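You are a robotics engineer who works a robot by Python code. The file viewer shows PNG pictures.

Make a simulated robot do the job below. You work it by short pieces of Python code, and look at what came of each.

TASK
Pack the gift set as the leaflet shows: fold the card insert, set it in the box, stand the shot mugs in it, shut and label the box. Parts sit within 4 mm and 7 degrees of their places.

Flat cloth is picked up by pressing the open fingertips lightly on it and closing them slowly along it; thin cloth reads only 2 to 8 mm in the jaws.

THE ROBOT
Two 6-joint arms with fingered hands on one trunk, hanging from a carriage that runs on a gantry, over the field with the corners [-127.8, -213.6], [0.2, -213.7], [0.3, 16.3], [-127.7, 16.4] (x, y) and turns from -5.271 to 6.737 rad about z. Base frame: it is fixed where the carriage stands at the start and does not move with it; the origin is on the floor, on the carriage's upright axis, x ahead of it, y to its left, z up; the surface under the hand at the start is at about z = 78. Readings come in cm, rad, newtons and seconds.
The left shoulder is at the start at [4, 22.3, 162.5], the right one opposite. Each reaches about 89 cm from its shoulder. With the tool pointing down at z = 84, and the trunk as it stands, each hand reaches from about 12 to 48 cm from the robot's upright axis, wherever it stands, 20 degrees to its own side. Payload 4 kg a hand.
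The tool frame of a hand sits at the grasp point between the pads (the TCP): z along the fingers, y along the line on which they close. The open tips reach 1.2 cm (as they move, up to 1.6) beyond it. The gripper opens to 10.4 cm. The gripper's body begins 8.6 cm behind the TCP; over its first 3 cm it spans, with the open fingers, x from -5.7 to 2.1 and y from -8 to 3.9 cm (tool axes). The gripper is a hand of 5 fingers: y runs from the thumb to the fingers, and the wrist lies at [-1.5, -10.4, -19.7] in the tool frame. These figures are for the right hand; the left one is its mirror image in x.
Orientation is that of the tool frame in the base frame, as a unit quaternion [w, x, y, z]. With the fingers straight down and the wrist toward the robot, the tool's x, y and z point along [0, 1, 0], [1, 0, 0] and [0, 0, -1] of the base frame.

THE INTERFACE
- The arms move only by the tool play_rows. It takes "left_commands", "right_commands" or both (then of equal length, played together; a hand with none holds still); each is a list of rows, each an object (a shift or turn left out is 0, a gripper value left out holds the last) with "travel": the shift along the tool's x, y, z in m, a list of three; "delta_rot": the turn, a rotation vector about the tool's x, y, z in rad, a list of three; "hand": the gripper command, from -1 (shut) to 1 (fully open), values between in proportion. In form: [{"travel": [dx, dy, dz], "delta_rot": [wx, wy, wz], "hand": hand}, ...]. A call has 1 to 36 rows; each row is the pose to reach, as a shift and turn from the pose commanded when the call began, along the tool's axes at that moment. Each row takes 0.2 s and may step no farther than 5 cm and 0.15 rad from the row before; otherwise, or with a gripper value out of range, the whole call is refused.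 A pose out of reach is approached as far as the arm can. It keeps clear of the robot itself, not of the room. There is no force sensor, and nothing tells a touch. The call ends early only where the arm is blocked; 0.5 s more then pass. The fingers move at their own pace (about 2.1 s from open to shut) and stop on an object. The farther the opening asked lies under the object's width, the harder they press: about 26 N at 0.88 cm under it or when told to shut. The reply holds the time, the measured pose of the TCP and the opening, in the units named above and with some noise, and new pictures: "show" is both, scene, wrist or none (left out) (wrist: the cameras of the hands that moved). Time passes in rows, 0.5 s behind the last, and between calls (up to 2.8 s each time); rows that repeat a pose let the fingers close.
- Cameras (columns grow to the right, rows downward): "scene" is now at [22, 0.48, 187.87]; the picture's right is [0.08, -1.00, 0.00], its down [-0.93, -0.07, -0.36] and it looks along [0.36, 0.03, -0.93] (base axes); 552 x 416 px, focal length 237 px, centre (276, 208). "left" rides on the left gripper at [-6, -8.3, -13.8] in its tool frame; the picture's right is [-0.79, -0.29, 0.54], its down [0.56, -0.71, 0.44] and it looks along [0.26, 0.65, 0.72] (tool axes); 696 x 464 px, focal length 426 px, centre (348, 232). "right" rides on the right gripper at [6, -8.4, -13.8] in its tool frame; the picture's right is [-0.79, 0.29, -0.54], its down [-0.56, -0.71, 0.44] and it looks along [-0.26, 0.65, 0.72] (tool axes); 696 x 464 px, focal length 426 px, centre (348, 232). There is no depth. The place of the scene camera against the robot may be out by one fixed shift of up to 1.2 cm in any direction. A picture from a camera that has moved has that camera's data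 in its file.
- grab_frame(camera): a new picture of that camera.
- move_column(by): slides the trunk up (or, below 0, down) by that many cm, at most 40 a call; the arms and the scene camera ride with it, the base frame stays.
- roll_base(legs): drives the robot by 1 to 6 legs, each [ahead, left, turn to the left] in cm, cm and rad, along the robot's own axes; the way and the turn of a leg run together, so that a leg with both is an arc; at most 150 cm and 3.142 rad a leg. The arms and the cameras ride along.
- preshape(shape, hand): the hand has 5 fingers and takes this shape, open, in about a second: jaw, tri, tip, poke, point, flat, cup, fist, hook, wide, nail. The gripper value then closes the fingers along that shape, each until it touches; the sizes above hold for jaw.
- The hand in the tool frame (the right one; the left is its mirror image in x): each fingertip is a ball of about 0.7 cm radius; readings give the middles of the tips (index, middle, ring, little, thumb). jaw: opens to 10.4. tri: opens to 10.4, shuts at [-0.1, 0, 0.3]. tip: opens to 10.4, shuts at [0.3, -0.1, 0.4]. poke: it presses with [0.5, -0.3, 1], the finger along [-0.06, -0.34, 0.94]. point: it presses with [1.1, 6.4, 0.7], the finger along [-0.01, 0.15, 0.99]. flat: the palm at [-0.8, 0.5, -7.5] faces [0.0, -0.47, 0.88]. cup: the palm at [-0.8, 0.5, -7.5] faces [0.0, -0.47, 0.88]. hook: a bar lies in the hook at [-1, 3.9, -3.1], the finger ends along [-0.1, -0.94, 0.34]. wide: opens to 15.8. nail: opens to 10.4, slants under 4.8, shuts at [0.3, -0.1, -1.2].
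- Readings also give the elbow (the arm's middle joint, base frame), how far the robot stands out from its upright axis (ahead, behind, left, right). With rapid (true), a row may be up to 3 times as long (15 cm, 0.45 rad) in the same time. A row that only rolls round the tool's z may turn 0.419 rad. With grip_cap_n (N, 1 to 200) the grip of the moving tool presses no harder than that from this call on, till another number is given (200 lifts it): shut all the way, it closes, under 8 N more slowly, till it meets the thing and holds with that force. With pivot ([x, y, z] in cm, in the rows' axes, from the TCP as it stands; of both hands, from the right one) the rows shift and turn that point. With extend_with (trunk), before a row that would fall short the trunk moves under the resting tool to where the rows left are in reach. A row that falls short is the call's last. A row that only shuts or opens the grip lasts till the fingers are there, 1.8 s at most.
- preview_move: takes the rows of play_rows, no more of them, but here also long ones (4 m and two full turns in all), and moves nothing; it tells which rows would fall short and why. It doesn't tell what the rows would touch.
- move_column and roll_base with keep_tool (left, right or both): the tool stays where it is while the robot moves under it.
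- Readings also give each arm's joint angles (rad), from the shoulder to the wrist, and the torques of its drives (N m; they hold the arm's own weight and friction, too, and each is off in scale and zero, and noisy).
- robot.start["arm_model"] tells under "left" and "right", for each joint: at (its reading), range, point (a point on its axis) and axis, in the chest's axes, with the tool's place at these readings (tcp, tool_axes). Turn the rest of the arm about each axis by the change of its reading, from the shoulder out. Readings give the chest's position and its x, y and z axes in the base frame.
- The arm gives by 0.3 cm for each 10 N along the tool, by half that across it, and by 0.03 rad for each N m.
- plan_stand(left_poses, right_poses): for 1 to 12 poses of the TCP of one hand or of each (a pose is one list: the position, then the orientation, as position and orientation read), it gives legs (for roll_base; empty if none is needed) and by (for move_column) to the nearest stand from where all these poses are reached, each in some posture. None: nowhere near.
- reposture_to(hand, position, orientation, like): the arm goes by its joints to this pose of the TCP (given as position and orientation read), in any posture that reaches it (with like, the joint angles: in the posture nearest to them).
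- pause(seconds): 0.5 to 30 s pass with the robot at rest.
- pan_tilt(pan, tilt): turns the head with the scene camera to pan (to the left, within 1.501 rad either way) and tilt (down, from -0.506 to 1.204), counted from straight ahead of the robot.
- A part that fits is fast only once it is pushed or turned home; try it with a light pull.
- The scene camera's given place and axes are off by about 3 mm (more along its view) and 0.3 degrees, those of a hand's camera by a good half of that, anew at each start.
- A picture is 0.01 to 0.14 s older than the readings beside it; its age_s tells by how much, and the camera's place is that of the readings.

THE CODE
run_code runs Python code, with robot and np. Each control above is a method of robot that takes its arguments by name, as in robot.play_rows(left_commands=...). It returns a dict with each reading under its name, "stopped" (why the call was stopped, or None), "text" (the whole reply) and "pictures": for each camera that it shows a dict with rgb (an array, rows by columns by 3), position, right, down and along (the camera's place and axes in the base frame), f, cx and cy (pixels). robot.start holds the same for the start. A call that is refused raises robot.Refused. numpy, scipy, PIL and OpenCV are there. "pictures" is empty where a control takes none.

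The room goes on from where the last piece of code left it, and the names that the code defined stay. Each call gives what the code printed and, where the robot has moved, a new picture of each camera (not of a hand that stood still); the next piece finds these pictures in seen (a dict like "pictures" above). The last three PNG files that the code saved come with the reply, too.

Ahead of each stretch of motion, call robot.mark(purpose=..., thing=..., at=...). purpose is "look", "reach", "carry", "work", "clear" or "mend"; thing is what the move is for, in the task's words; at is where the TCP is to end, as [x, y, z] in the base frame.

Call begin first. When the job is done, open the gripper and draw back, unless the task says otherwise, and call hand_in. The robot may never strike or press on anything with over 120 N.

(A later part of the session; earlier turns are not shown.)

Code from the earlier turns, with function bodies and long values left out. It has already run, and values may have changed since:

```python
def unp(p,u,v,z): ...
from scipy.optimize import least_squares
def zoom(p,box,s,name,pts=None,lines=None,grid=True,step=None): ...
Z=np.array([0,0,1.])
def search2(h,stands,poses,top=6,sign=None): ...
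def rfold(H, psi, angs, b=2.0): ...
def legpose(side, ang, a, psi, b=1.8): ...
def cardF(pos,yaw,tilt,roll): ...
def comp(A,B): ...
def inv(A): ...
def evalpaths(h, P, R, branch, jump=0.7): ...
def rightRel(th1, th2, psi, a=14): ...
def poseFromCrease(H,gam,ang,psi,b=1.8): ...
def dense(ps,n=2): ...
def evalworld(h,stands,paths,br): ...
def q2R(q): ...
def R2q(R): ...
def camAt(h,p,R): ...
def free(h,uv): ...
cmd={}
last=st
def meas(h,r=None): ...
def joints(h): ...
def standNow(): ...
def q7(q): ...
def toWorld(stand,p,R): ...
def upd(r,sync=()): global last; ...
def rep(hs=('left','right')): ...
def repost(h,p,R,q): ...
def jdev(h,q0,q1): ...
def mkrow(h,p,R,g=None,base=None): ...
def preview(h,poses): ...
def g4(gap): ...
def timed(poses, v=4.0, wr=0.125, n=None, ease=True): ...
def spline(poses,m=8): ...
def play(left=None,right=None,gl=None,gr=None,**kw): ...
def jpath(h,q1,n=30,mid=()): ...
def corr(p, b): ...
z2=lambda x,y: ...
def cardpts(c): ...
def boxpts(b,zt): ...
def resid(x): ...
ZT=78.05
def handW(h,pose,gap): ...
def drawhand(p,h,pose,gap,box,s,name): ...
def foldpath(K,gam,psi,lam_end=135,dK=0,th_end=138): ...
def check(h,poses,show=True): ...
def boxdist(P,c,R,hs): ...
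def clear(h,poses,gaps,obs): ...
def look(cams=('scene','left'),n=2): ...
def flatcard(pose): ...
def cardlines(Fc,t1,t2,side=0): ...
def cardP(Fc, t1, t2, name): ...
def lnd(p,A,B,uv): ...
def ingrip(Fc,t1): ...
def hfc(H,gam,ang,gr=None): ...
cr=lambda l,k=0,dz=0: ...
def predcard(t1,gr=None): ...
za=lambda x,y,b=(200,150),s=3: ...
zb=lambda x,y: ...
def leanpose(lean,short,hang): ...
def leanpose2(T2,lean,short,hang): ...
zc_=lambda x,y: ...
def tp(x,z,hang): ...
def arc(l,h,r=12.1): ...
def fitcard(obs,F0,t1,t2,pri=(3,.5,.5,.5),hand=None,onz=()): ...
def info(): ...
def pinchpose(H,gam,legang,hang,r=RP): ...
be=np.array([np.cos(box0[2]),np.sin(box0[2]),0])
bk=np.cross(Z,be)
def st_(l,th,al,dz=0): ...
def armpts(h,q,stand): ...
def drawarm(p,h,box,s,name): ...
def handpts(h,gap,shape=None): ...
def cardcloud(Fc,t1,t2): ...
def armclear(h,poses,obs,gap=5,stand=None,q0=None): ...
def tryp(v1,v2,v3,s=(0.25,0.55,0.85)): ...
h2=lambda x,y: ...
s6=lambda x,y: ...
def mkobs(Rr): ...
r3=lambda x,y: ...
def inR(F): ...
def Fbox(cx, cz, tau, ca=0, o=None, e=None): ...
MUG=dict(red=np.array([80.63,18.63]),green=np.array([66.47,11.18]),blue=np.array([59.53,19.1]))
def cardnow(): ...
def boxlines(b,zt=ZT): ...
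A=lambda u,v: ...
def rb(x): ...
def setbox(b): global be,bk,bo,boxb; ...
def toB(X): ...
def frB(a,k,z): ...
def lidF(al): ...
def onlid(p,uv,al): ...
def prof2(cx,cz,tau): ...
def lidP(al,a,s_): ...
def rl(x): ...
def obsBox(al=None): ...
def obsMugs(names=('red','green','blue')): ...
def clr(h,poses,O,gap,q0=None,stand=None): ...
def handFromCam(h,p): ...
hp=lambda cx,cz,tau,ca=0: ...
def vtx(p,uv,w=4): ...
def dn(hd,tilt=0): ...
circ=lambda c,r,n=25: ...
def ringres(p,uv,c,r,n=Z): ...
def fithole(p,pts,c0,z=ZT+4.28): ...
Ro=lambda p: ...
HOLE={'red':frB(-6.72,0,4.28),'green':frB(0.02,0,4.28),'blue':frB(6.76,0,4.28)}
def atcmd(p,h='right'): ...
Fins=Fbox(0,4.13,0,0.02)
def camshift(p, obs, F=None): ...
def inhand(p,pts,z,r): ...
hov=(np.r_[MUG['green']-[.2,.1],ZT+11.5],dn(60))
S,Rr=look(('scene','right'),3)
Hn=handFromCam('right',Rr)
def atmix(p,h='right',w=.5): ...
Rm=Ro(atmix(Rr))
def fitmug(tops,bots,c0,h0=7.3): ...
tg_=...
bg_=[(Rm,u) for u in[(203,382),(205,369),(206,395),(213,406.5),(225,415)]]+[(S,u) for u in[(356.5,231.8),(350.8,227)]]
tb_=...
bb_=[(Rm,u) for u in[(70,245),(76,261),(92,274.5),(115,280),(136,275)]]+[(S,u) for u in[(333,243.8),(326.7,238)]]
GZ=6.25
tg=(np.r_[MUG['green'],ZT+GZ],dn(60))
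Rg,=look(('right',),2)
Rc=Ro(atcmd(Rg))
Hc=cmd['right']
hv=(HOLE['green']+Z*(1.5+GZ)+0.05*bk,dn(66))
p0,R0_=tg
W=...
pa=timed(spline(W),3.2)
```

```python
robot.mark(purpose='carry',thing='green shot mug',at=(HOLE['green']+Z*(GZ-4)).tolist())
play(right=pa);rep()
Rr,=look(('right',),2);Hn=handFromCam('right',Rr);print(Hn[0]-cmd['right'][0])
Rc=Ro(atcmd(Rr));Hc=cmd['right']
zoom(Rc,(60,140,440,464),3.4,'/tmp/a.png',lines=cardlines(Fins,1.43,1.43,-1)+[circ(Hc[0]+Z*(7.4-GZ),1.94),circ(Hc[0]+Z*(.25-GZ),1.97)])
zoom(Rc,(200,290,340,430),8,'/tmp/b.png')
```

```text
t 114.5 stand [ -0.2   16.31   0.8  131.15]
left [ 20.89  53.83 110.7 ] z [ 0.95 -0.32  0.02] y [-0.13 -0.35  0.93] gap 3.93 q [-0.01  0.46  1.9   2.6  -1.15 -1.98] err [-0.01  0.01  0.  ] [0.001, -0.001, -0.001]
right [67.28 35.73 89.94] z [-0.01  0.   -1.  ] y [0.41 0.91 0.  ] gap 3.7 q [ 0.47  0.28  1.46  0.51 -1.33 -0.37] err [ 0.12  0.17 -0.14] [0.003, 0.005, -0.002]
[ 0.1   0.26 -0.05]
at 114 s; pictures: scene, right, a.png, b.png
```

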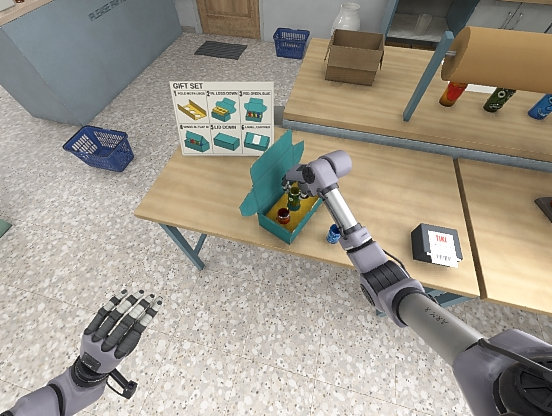

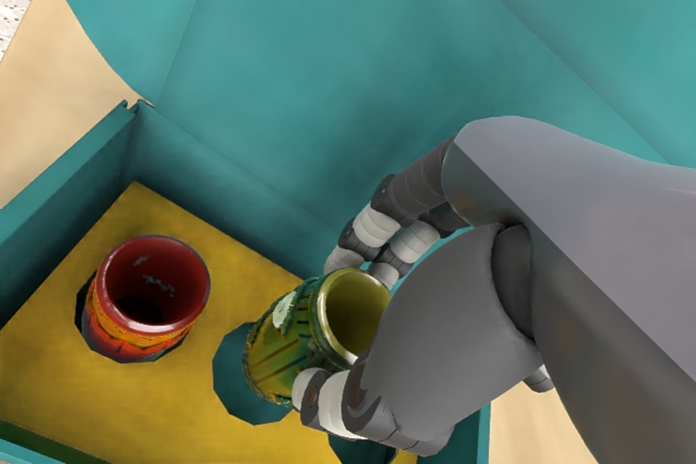

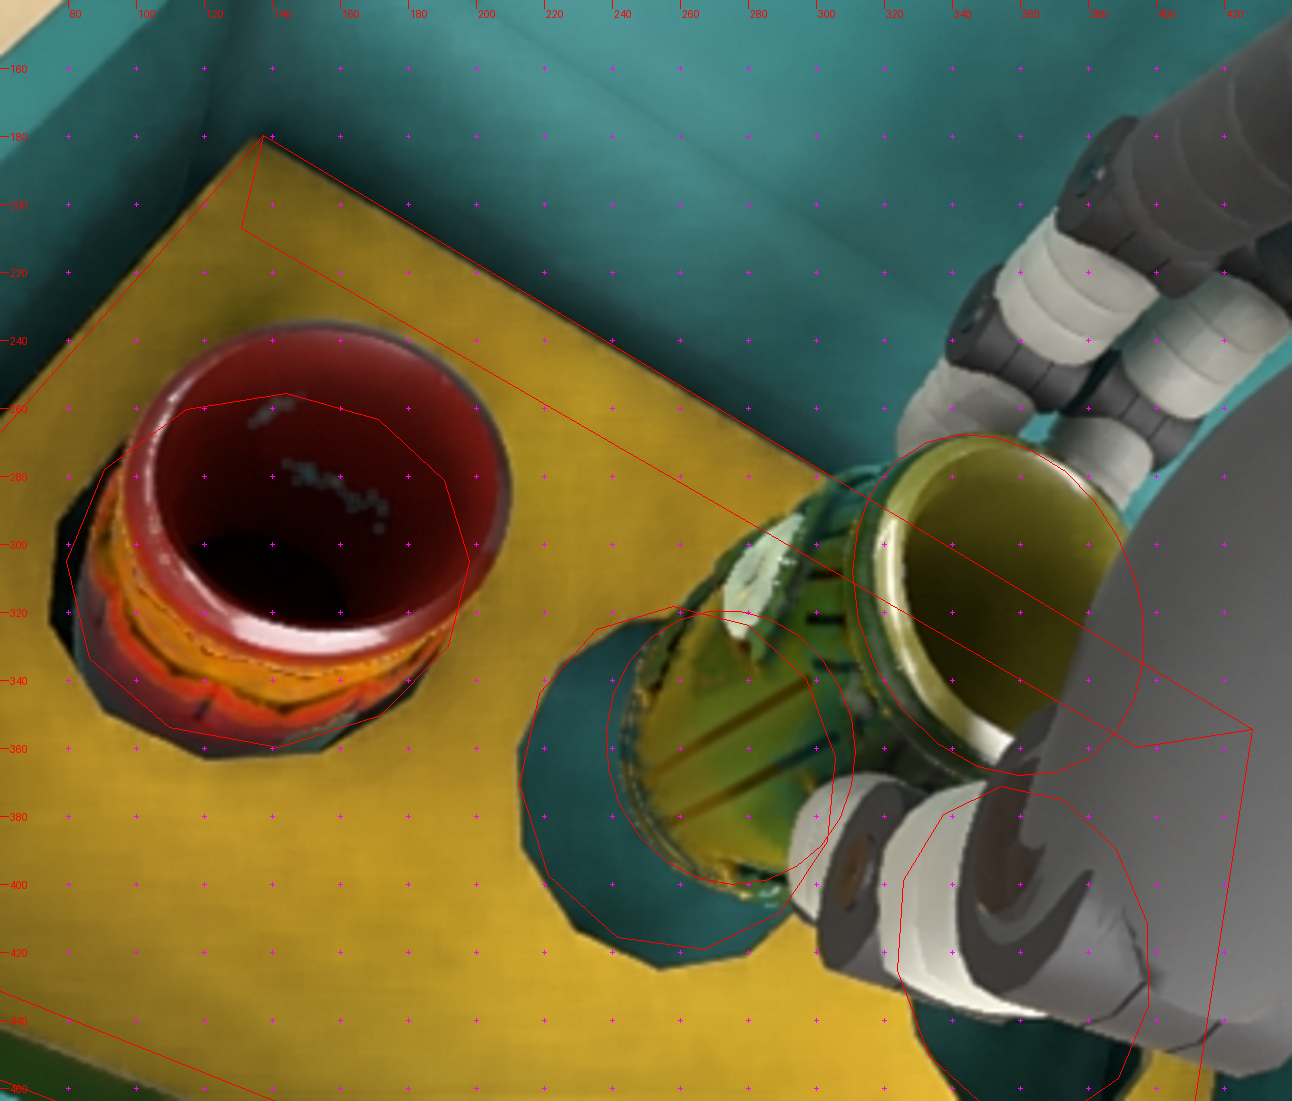

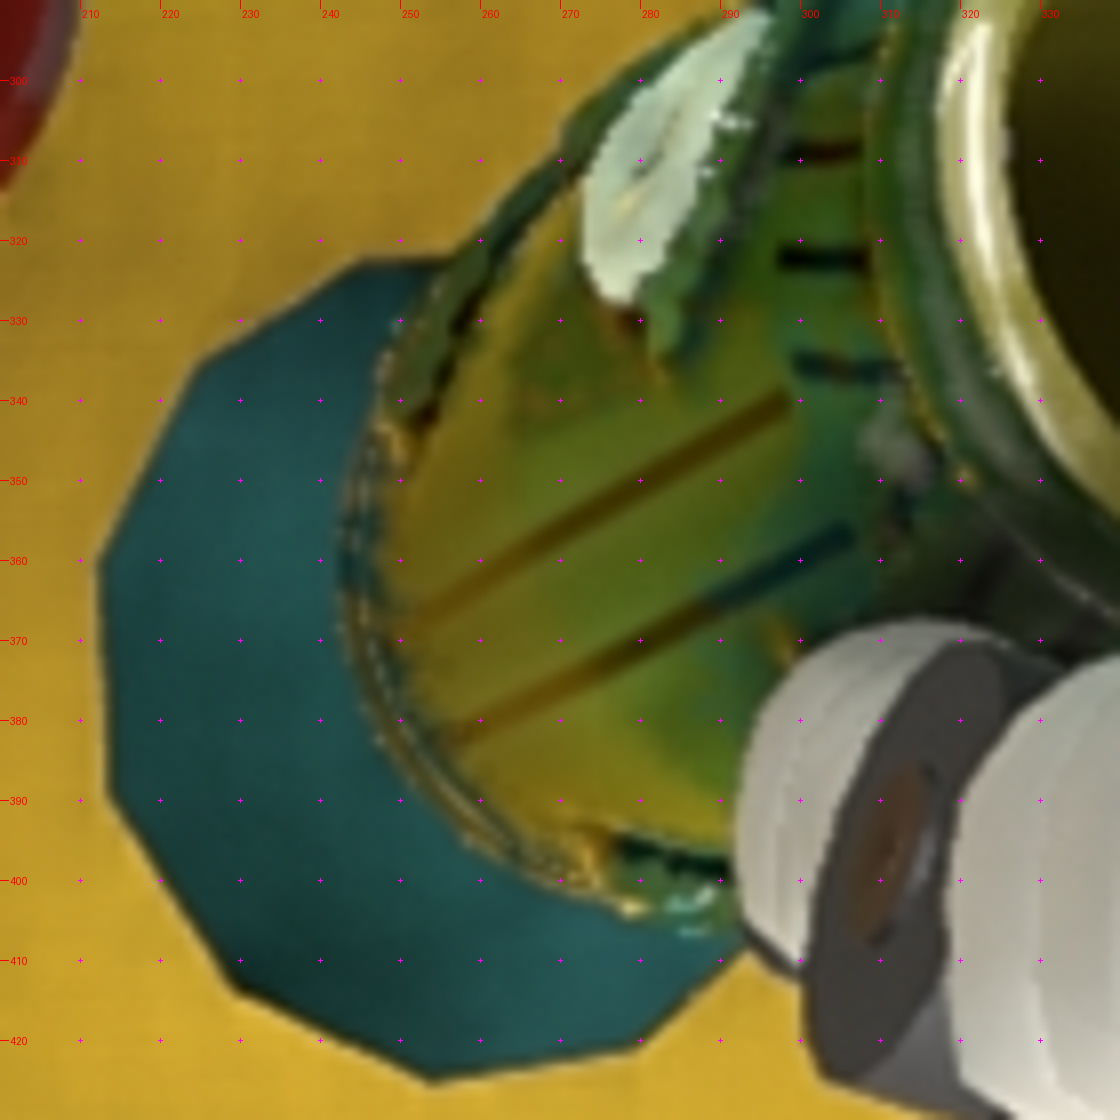

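```python
ob=[((2,-1,-1),(135.5,180)),((2,-1,-1),(1,-1,-1),(60,263)),((2,-1,-1),(2,1,-1),(303,281)),((1,1,-1),(2,1,-1),(417,458)),((1,-1,-1),(1,1,-1),(60,442))]+[('v',0,u) for u in[(245,322),(224.5,335),(212,360.5),(213.5,389),(229,413.5),(254,425.3),(280,421)]]+[('v',-1,u) for u in[(76.5,293),(74.5,322),(91,349.5),(121,363.5),(154,360.5),(181,344)]]
x=camshift(Rc,ob)
zc=Hc[0][2]-(GZ-.17)
db=inhand(Rc,[(242,360),(244,345),(244.5,375),(251,388),(260,396.5),(270,401.5)],zc+.25,1.97)
dt=inhand(Rc,[(346,267.5),(370,275),(390,293),(325,275)],zc+7.4,1.94)
s=least_squares(lambda c:[ringres(Rc,u,np.r_[c[:2],ZT+c[2]+x[2]],2.21) for u in[(153,234),(190,246),(210.5,283),(196,316),(155,334),(115,318),(98,282),(116,247)]],[*HOLE['red'][:2],7.66]);print('red top vs hole',toB(np.r_[s.x[:2]-x[:2],ZT+s.x[2]])-toB(HOLE['red'])*[1,1,0],np.round(s.fun,2))
d=np.r_[x[:2],0]-(0.7*db+0.3*dt);print(d@be,d@bk)
```

```text
shift [-0.04 -0.26  0.35] yaw -0.029975696121871277 [ 0.7 -1.8  0.4  2.   1.6 -0.4 -1.2 -0.6 -0.6 -0.5 -0.2 -0.   0.   0.5  0.   0.2 -0.2 -1.8 -2.6  1.4 -0. ] [0.02 0.03 0.09 0.  ]
offset a,k 0.1655313088172356 -0.09172579362101924 [-0.01  0.02 -0.02  0.01  0.    0.01]
offset a,k 0.030654426899440777 -0.035567470422614725 [-0.01 -0.04  0.05  0.04]
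red top vs hole [0.09 0.21 7.32] [ 0.01  0.01  0.   -0.04  0.05 -0.01 -0.01 -0.02]
-0.1622997857822529 -0.18713358956578952
at 114 s; pictures: none, as the robot has not moved
```

```python
p1=Hc[0]-.13*be-.15*bk;Rh=Hc[1]
zs=[11.8,11.25,10.5,9.55,8.5,7.6,6.95,6.6,6.48]
pa=[(np.r_[p1[:2],ZT+z],Rh) for z in zs]
play(right=pa);rep()
Rr,=look(('right',),2);Hn=handFromCam('right',Rr);print(Hn[0]-cmd['right'][0])
Rc=Ro(atcmd(Rr));Hc=cmd['right']
zoom(Rc,(60,140,440,464),3.4,'/tmp/a.png',lines=[circ(Hc[0]+Z*(7.4-GZ),1.94)])
```

```text
t 116.5 stand [ -0.2   16.31   0.8  131.15]
left [ 20.89  53.82 110.7 ] z [ 0.95 -0.32  0.02] y [-0.13 -0.35  0.93] gap 3.93 q [-0.01  0.46  1.9   2.6  -1.15 -1.98] err [-0.01  0.    0.  ] [0.001, -0.001, -0.001]
right [67.12 35.33 84.39] z [-0.01  0.01 -1.  ] y [0.41 0.91 0.  ] gap 3.7 q [ 0.43  0.26  1.34  0.51 -1.19 -0.43] err [ 0.14 -0.14 -0.14] [0.005, 0.005, -0.002]
[ 0.11 -0.02 -0.2 ]
at 117 s; pictures: scene, right, a.png
```

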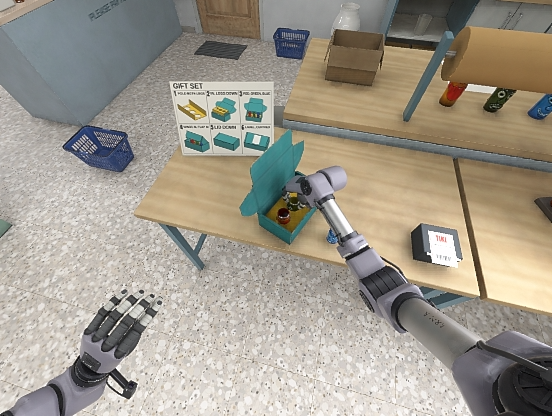

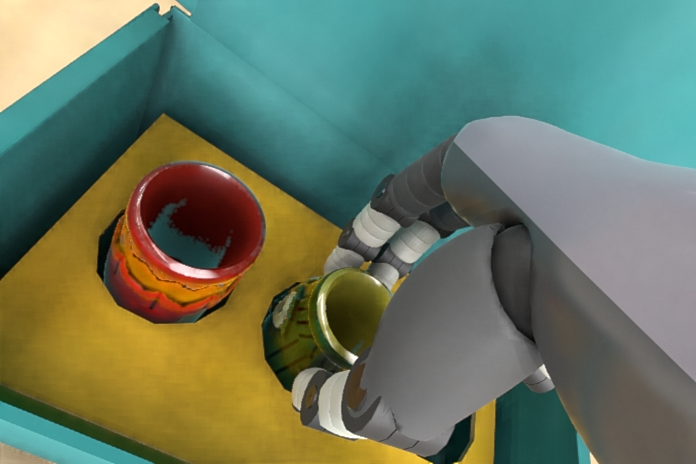

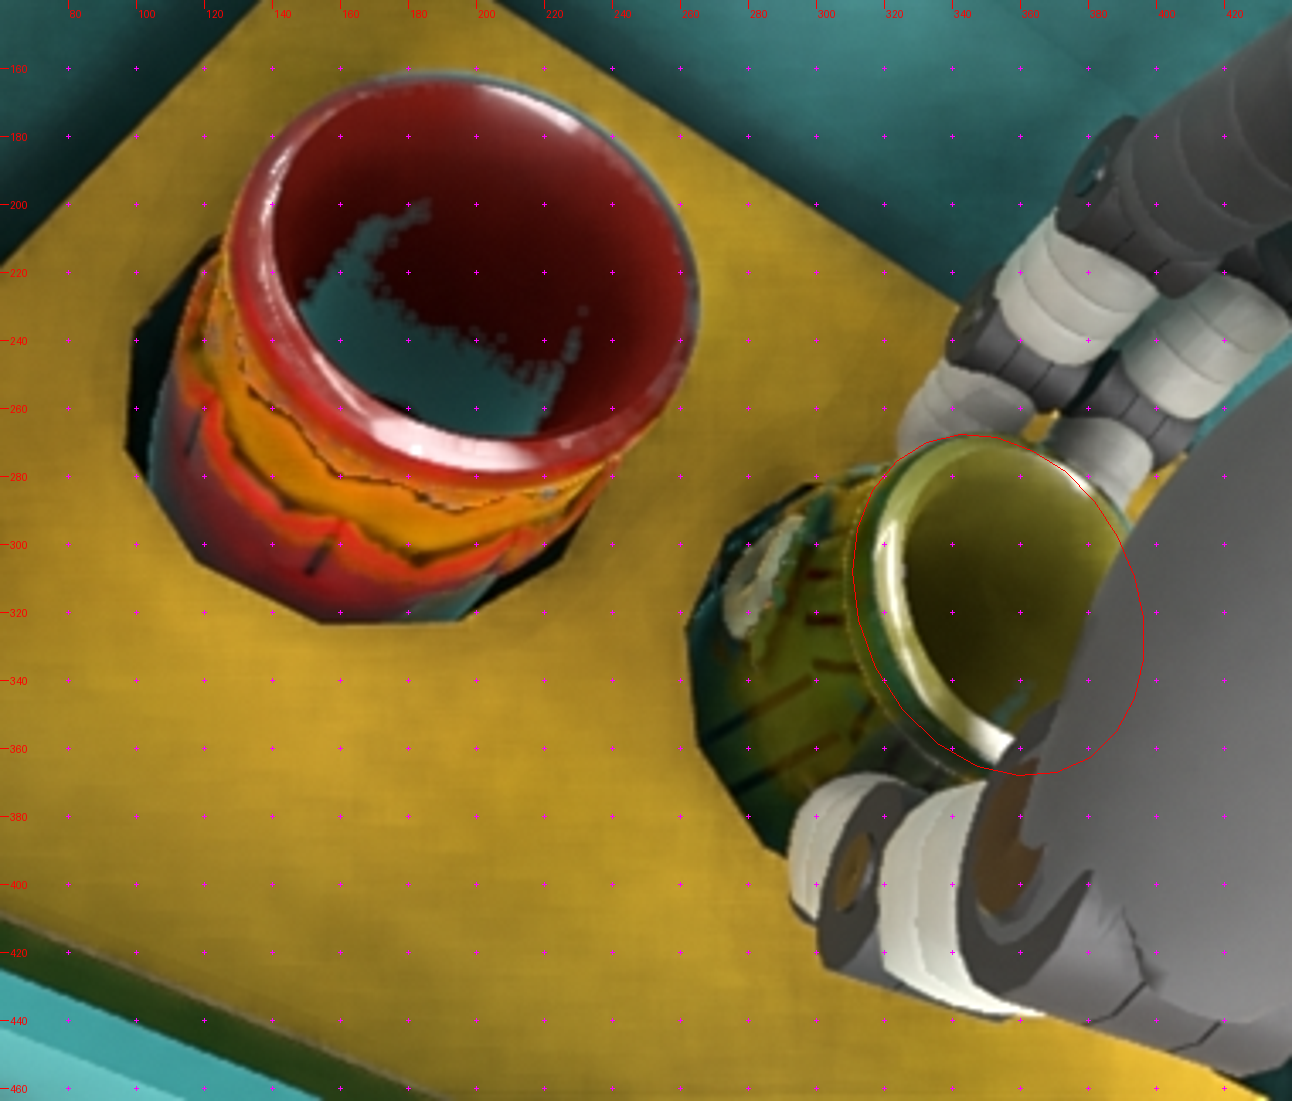

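```python
MUG['green']=HOLE['green'][:2]
p0,R0_=cmd['right'];GZ=6.3
tg=(np.r_[MUG['blue'],ZT+GZ],dn(62))
W=[(p0,R0_),(p0+Z*3.3,R0_),(p0+Z*5.6-3*bk,dn(65)),((p0+tg[0])/2+Z*6,dn(64)),(tg[0]+Z*5.2+1.5*bk,dn(62)),(tg[0]+Z*3,tg[1]),tg]
pa=timed(spline(W),2.8);ok=check('right',pa);o_=clr('right',pa,{**obsBox(),**obsMugs(('red',))},6.6)
print([np.round(toB(p[0]),1).tolist() for p in pa],toB(tg[0]))
if ok:
    robot.mark(purpose='clear',thing='green shot mug',at=(p0+Z*5).tolist())
    play(right=[(p0,R0_)],gr=g4(5.8))
    robot.mark(purpose='reach',thing='blue shot mug',at=tg[0].tolist())
    play(right=pa,gr=[g4(5.8)]*2+[g4(6.8)]);rep()
    Rg,=look(('right',),2);Rc=Ro(atcmd(Rg));Hc=cmd['right']
    zoom(Rc,(200,180,440,464),4.2,'/tmp/a.png',lines=[circ(Hc[0]+Z*(7.45-GZ+.12),2.23),circ(Hc[0]+Z*(.25-GZ+.12),2.22)])
```

```text
right rows 12 fail -1 margin 0.50 maxstep 0.11 qend [-0.2   0.68  1.92  0.71 -1.01 -0.08]
{'front': (1.6, 0), 'back': (1.6, 0), 'near': (9.7, 0), 'far': (6.7, 0), 'lid': (1.9, 0), 'wings': (2.2, 1), 'table': (5.2, 11), 'red': (3.6, 0)}
[[-0.1, -0.1, 7.4], [-0.1, -0.1, 9.6], [-0.1, -1.6, 11.5], [-0.2, -4.1, 12.2], [-0.4, -6.7, 12.3], [-0.6, -9.2, 12.4], [-0.9, -11.8, 12.3], [-1.1, -14.4, 12.0], [-1.2, -16.9, 11.4], [-1.2, -18.3, 9.4], [-1.2, -18.3, 7.2], [-1.2, -18.3, 6.3]] [ -1.18 -18.34   6.3 ]
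t 121.0 stand [ -0.19  16.31   0.8  131.15]
left [ 20.91  53.83 110.7 ] z [ 0.95 -0.32  0.02] y [-0.13 -0.35  0.93] gap 3.93 q [-0.01  0.46  1.9   2.6  -1.15 -1.98] err [0.01 0.01 0.  ] [0.001, -0.001, -0.001]
right [59.2  18.76 84.27] z [-0.  0. -1.] y [0.47 0.88 0.  ] gap 6.66 q [-0.2   0.68  1.92  0.72 -1.   -0.08] err [-0.07 -0.14 -0.08] [0.002, 0.001, 0.002]
at 121 s; pictures: scene, right, a.png
```

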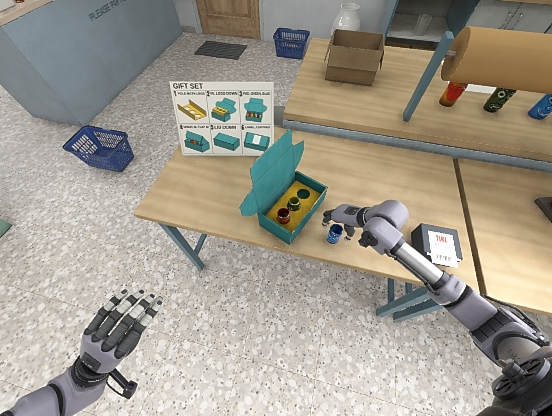

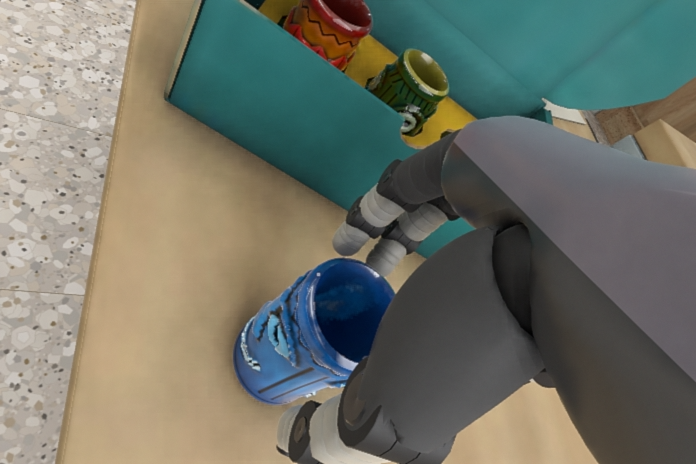

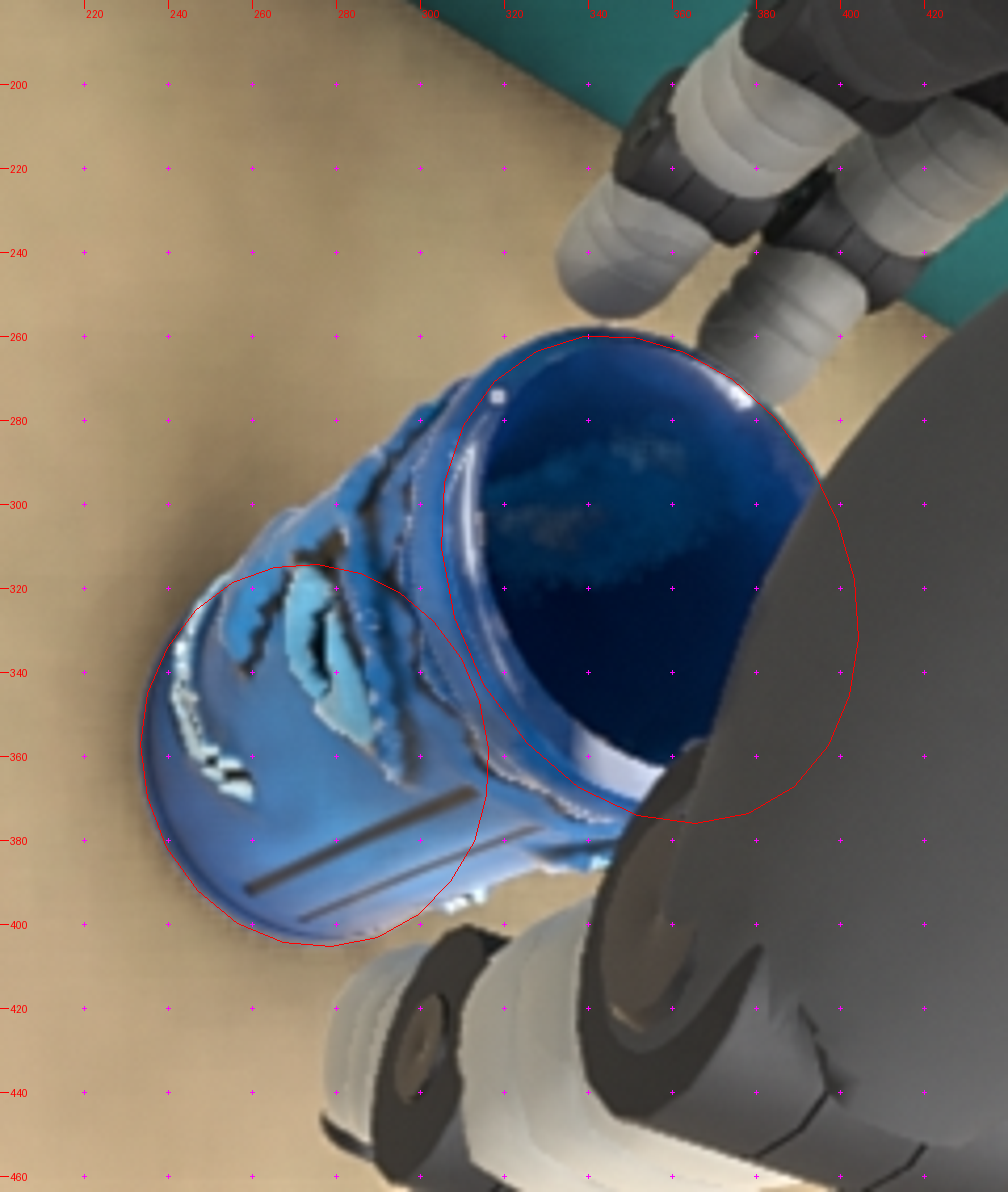

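```python
p0,R0_=cmd['right']
hv=(HOLE['blue']+Z*(1.5+GZ)-0.1*bk-.08*be,dn(66))
W=[(p0,R0_),(p0+Z*4,R0_),(frB(0,-14.8,15.3),dn(63)),(frB(2.5,-9,16.6),dn(64)),(frB(5.8,-2,16.2),dn(65)),(hv[0]+Z*2,hv[1]),hv]
pa=timed(spline(W),3.2);ok=check('right',pa);o_=clr('right',pa,{**obsBox(),**obsMugs(('red','green'))},4.2)
print([np.round(toB(p[0]-Z*GZ),1).tolist() for p in pa])
play(right=[(p0,R0_)],gr=g4(3.0));print(last['right_finger_gap'])
if ok and last['right_finger_gap']>3.5:
    robot.mark(purpose='carry',thing='blue shot mug',at=(HOLE['blue']+Z*(GZ-4)).tolist())
    play(right=pa);rep()
Rr,=look(('right',),2);Hn=handFromCam('right',Rr);print(Hn[0]-cmd['right'][0])
Rc=Ro(atcmd(Rr));Hc=cmd['right']
zoom(Rc,(0,100,440,464),3,'/tmp/a.png',lines=cardlines(Fins,1.43,1.43,-1)+[circ(Hc[0]+Z*(7.45-GZ+.1),2.23),circ(Hc[0]+Z*(.25-GZ+.1),2.22)])
zoom(Rc,(200,290,340,430),8,'/tmp/b.png')
```

```text
right rows 11 fail -1 margin 0.47 maxstep 0.17 qend [ 0.58  0.38  1.24  0.63 -1.26 -0.49]
{'front': (4.5, 10), 'back': (4.6, 10), 'near': (11.5, 0), 'far': (4.3, 10), 'lid': (3.4, 10), 'wings': (3.4, 10), 'table': (6.3, 0), 'red': (10.4, 6), 'green': (4.9, 10)}
[[-1.2, -18.3, 1.2], [-1.2, -18.3, 3.8], [-0.8, -17.3, 6.7], [-0.1, -15.1, 8.8], [1.0, -12.3, 9.9], [2.3, -9.4, 10.3], [3.7, -6.5, 10.3], [5.0, -3.6, 10.1], [6.3, -0.9, 9.3], [6.7, -0.1, 6.9], [6.7, -0.1, 5.8]]
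4.04
t 125.2 stand [ -0.2   16.31   0.8  131.15]
left [ 20.89  53.82 110.7 ] z [ 0.95 -0.32  0.02] y [-0.13 -0.35  0.93] gap 3.93 q [-0.01  0.46  1.9   2.6  -1.15 -1.98] err [-0.01  0.    0.  ] [0.001, -0.001, -0.001]
right [73.38 33.02 90.24] z [ 0. -0. -1.] y [ 0.41  0.91 -0.  ] gap 4.04 q [ 0.58  0.38  1.24  0.62 -1.27 -0.48] err [0.09 0.05 0.11] [-0.005, -0.003, 0.002]
[0.07 0.03 0.01]
at 125 s; pictures: scene, right, a.png, b.png
```

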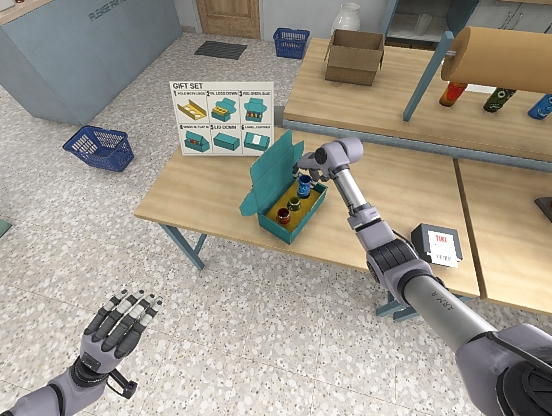

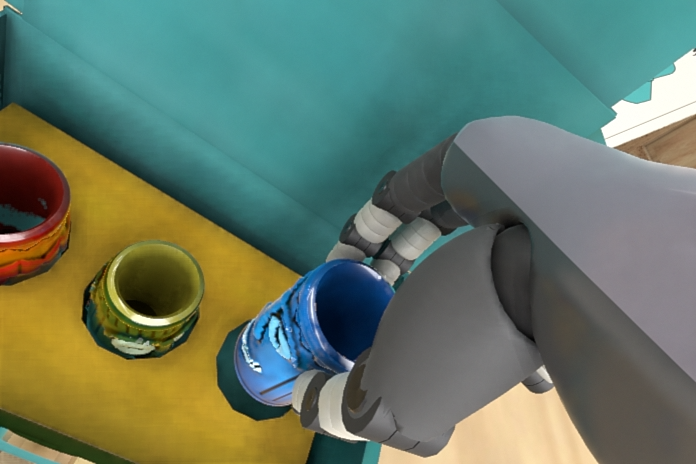

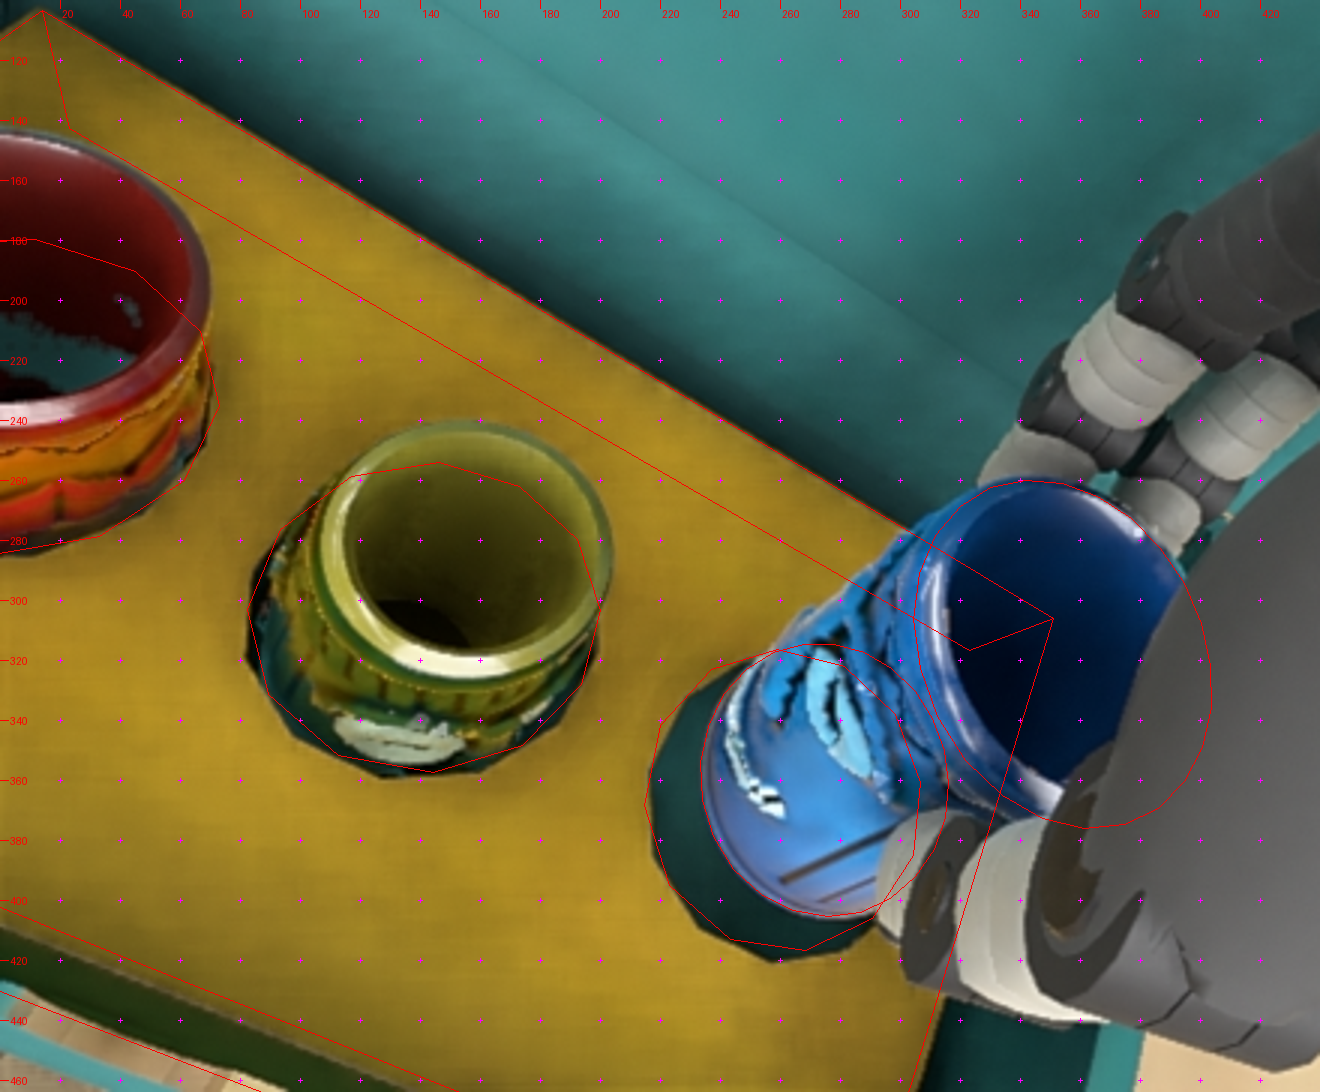

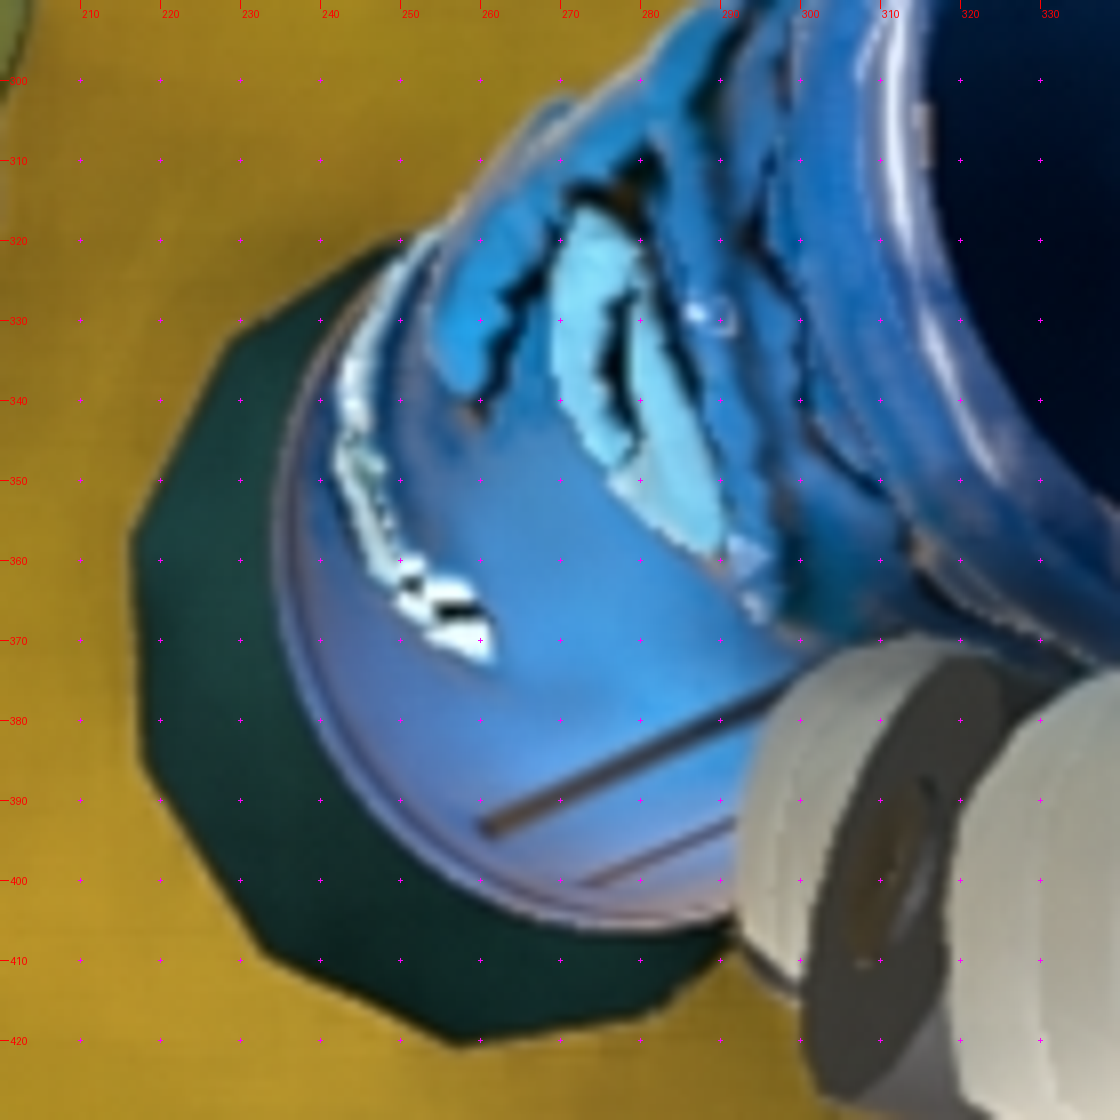

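```python
Rblue=Rc
ob=[((2,-1,-1),(13.5,102.5)),((2,-1,-1),(2,1,-1),(300,275.5)),((1,1,-1),(2,1,-1),(316,432)),((1,1,-1),(2,1,-1),(306,463)),((1,-1,-1),(1,1,-1),(0,407.5)),((1,-1,-1),(1,1,-1),(138,463))]+[('v',1,u) for u in[(248,320),(228.5,332),(216,357),(217.5,385.5),(233,409.5),(257,421.3),(282,416.5)]]+[('v',0,u) for u in[(83,290),(81.5,319),(98,346),(127,359.5),(160,357.5),(186,341.5)]]
x=camshift(Rc,ob)
zc=Hc[0][2]-(GZ-.1)
db=inhand(Rc,[(233.7,356),(237,338),(238.5,380),(250,396),(266,405),(280,406.5)],zc+.25,2.22)
d=np.r_[x[:2],0]-db;print(d@be,d@bk)
if np.linalg.norm(d)<.35:
    p1=Hc[0]+d+.03*bk;Rh=Hc[1]
    zs=[11.85,11.3,10.5,9.55,8.5,7.6,6.95,6.6,6.48]
    play(right=[(np.r_[p1[:2],ZT+z],Rh) for z in zs]);rep()
    Rr,=look(('right',),2);Hn=handFromCam('right',Rr);print(Hn[0]-cmd['right'][0])
    Rc=Ro(atcmd(Rr));Hc=cmd['right']
    zoom(Rc,(0,60,440,464),3,'/tmp/a.png',lines=[circ(Hc[0]+Z*(7.45-GZ+.1),2.23)])
```

```text
shift [ 0.05 -0.11  0.2 ] yaw 0.07383461337627671 [ 1.2 -0.4  1.3  0.9  0.3 -1.4 -0.9 -2.  -1.  -0.7 -0.2  0.2  0.9 -0.3  1.   0.1  0.1 -0.4 -0.8 -1.6  0.8  0.1] [0.02 0.02 0.06 0.  ]
offset a,k 0.009144980102423502 -0.03116919209346269 [-0.02  0.04 -0.02 -0.    0.01  0.02]
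0.045407113239882446 -0.08298384100228257
t 127.3 stand [ -0.19  16.3    0.8  131.16]
left [ 20.9   53.82 110.7 ] z [ 0.95 -0.32  0.02] y [-0.13 -0.35  0.93] gap 3.93 q [-0.01  0.46  1.9   2.6  -1.15 -1.98] err [0. 0. 0.] [0.001, -0.001, -0.001]
right [73.29 32.87 84.54] z [ 0.01 -0.   -1.  ] y [ 0.41  0.91 -0.  ] gap 4.04 q [ 0.58  0.35  1.08  0.62 -1.13 -0.58] err [-0.03 -0.03  0.01] [-0.003, -0.005, 0.002]
[ 0.09  0.17 -0.02]
at 127 s; pictures: scene, right, a.png
```

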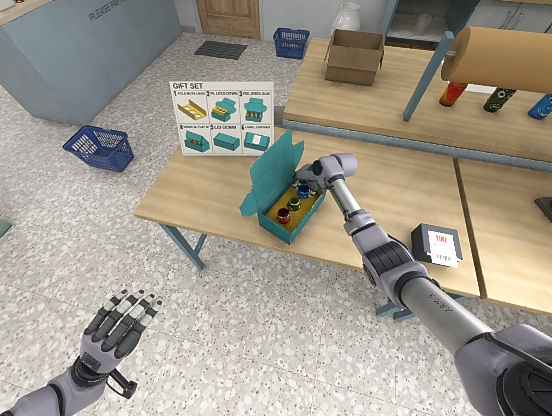

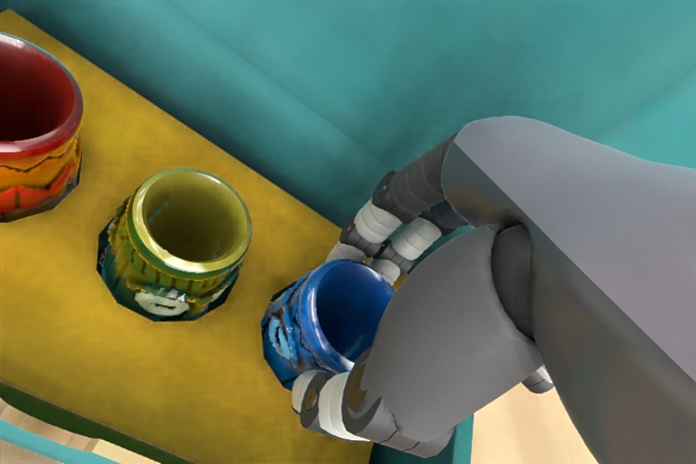

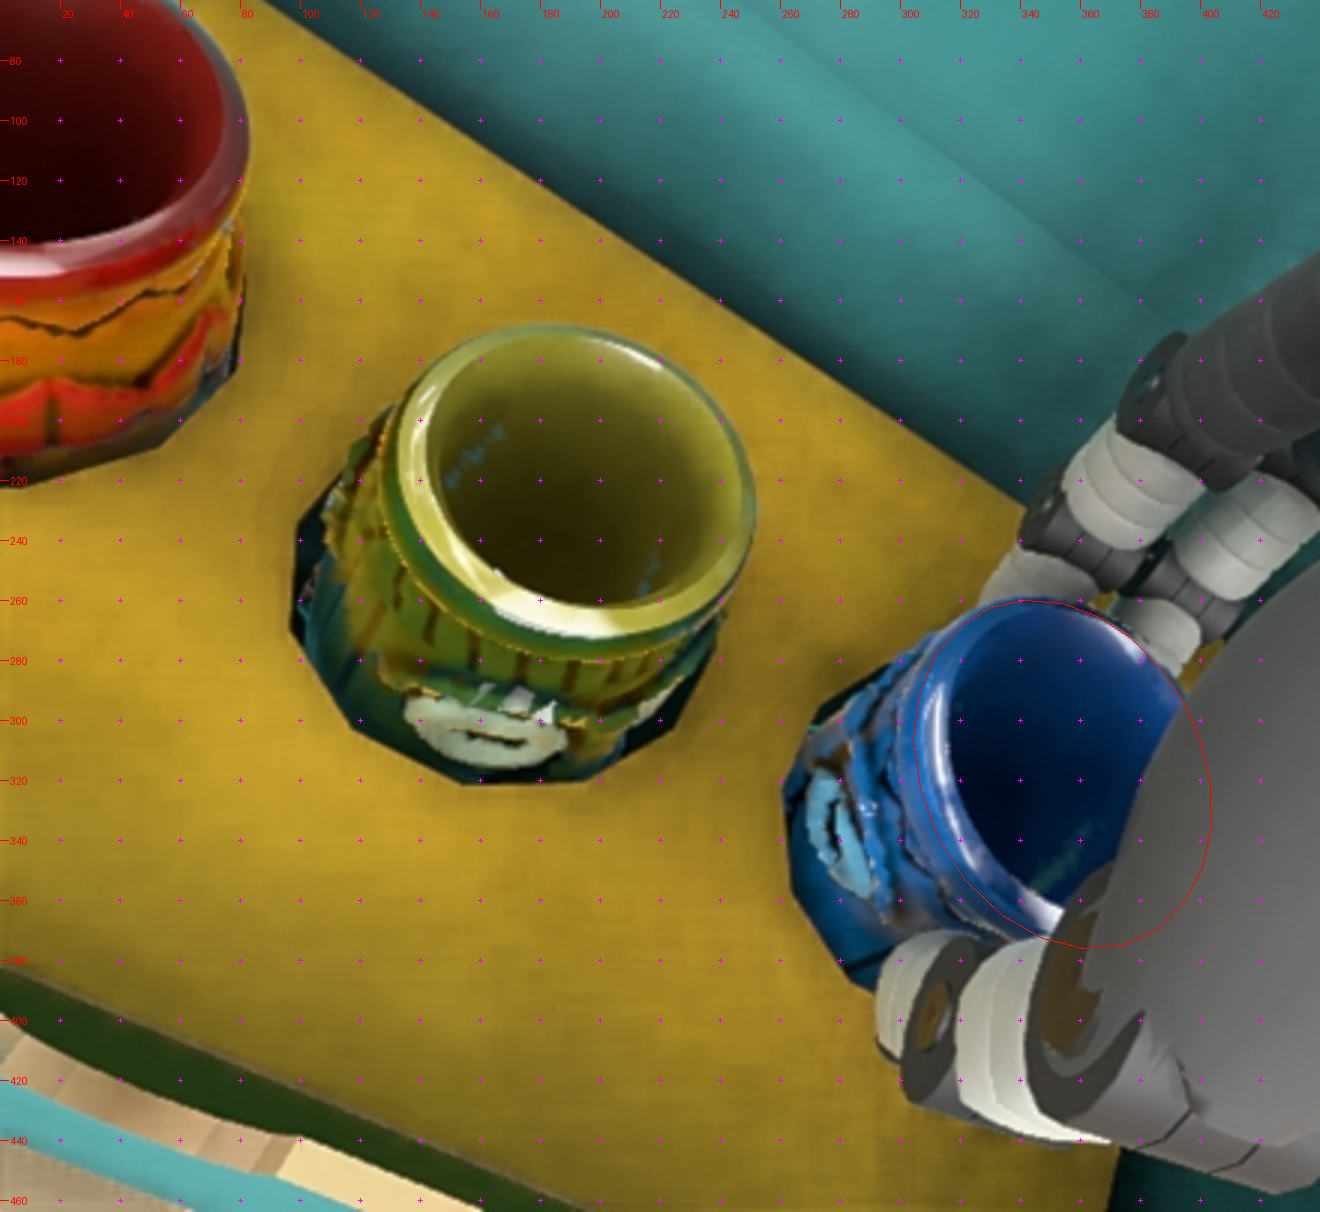

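```python
S,=look(('scene',),4)
zoom(S,(230,120,340,250),9.5,'/tmp/a.png')
def enh(p,lo=0,hi=200):
    q=dict(p);q['rgb']=np.clip((p['rgb'].astype(float)-lo)*255/(hi-lo),0,255).astype(np.uint8);return q
zoom(enh(Rblue,10,170),(0,0,696,300),1.9,'/tmp/b.png')
zoom(Rm,(330,0,570,220),5,'/tmp/c.png')
```

```text
at 127 s; pictures: a.png, b.png, c.png
```

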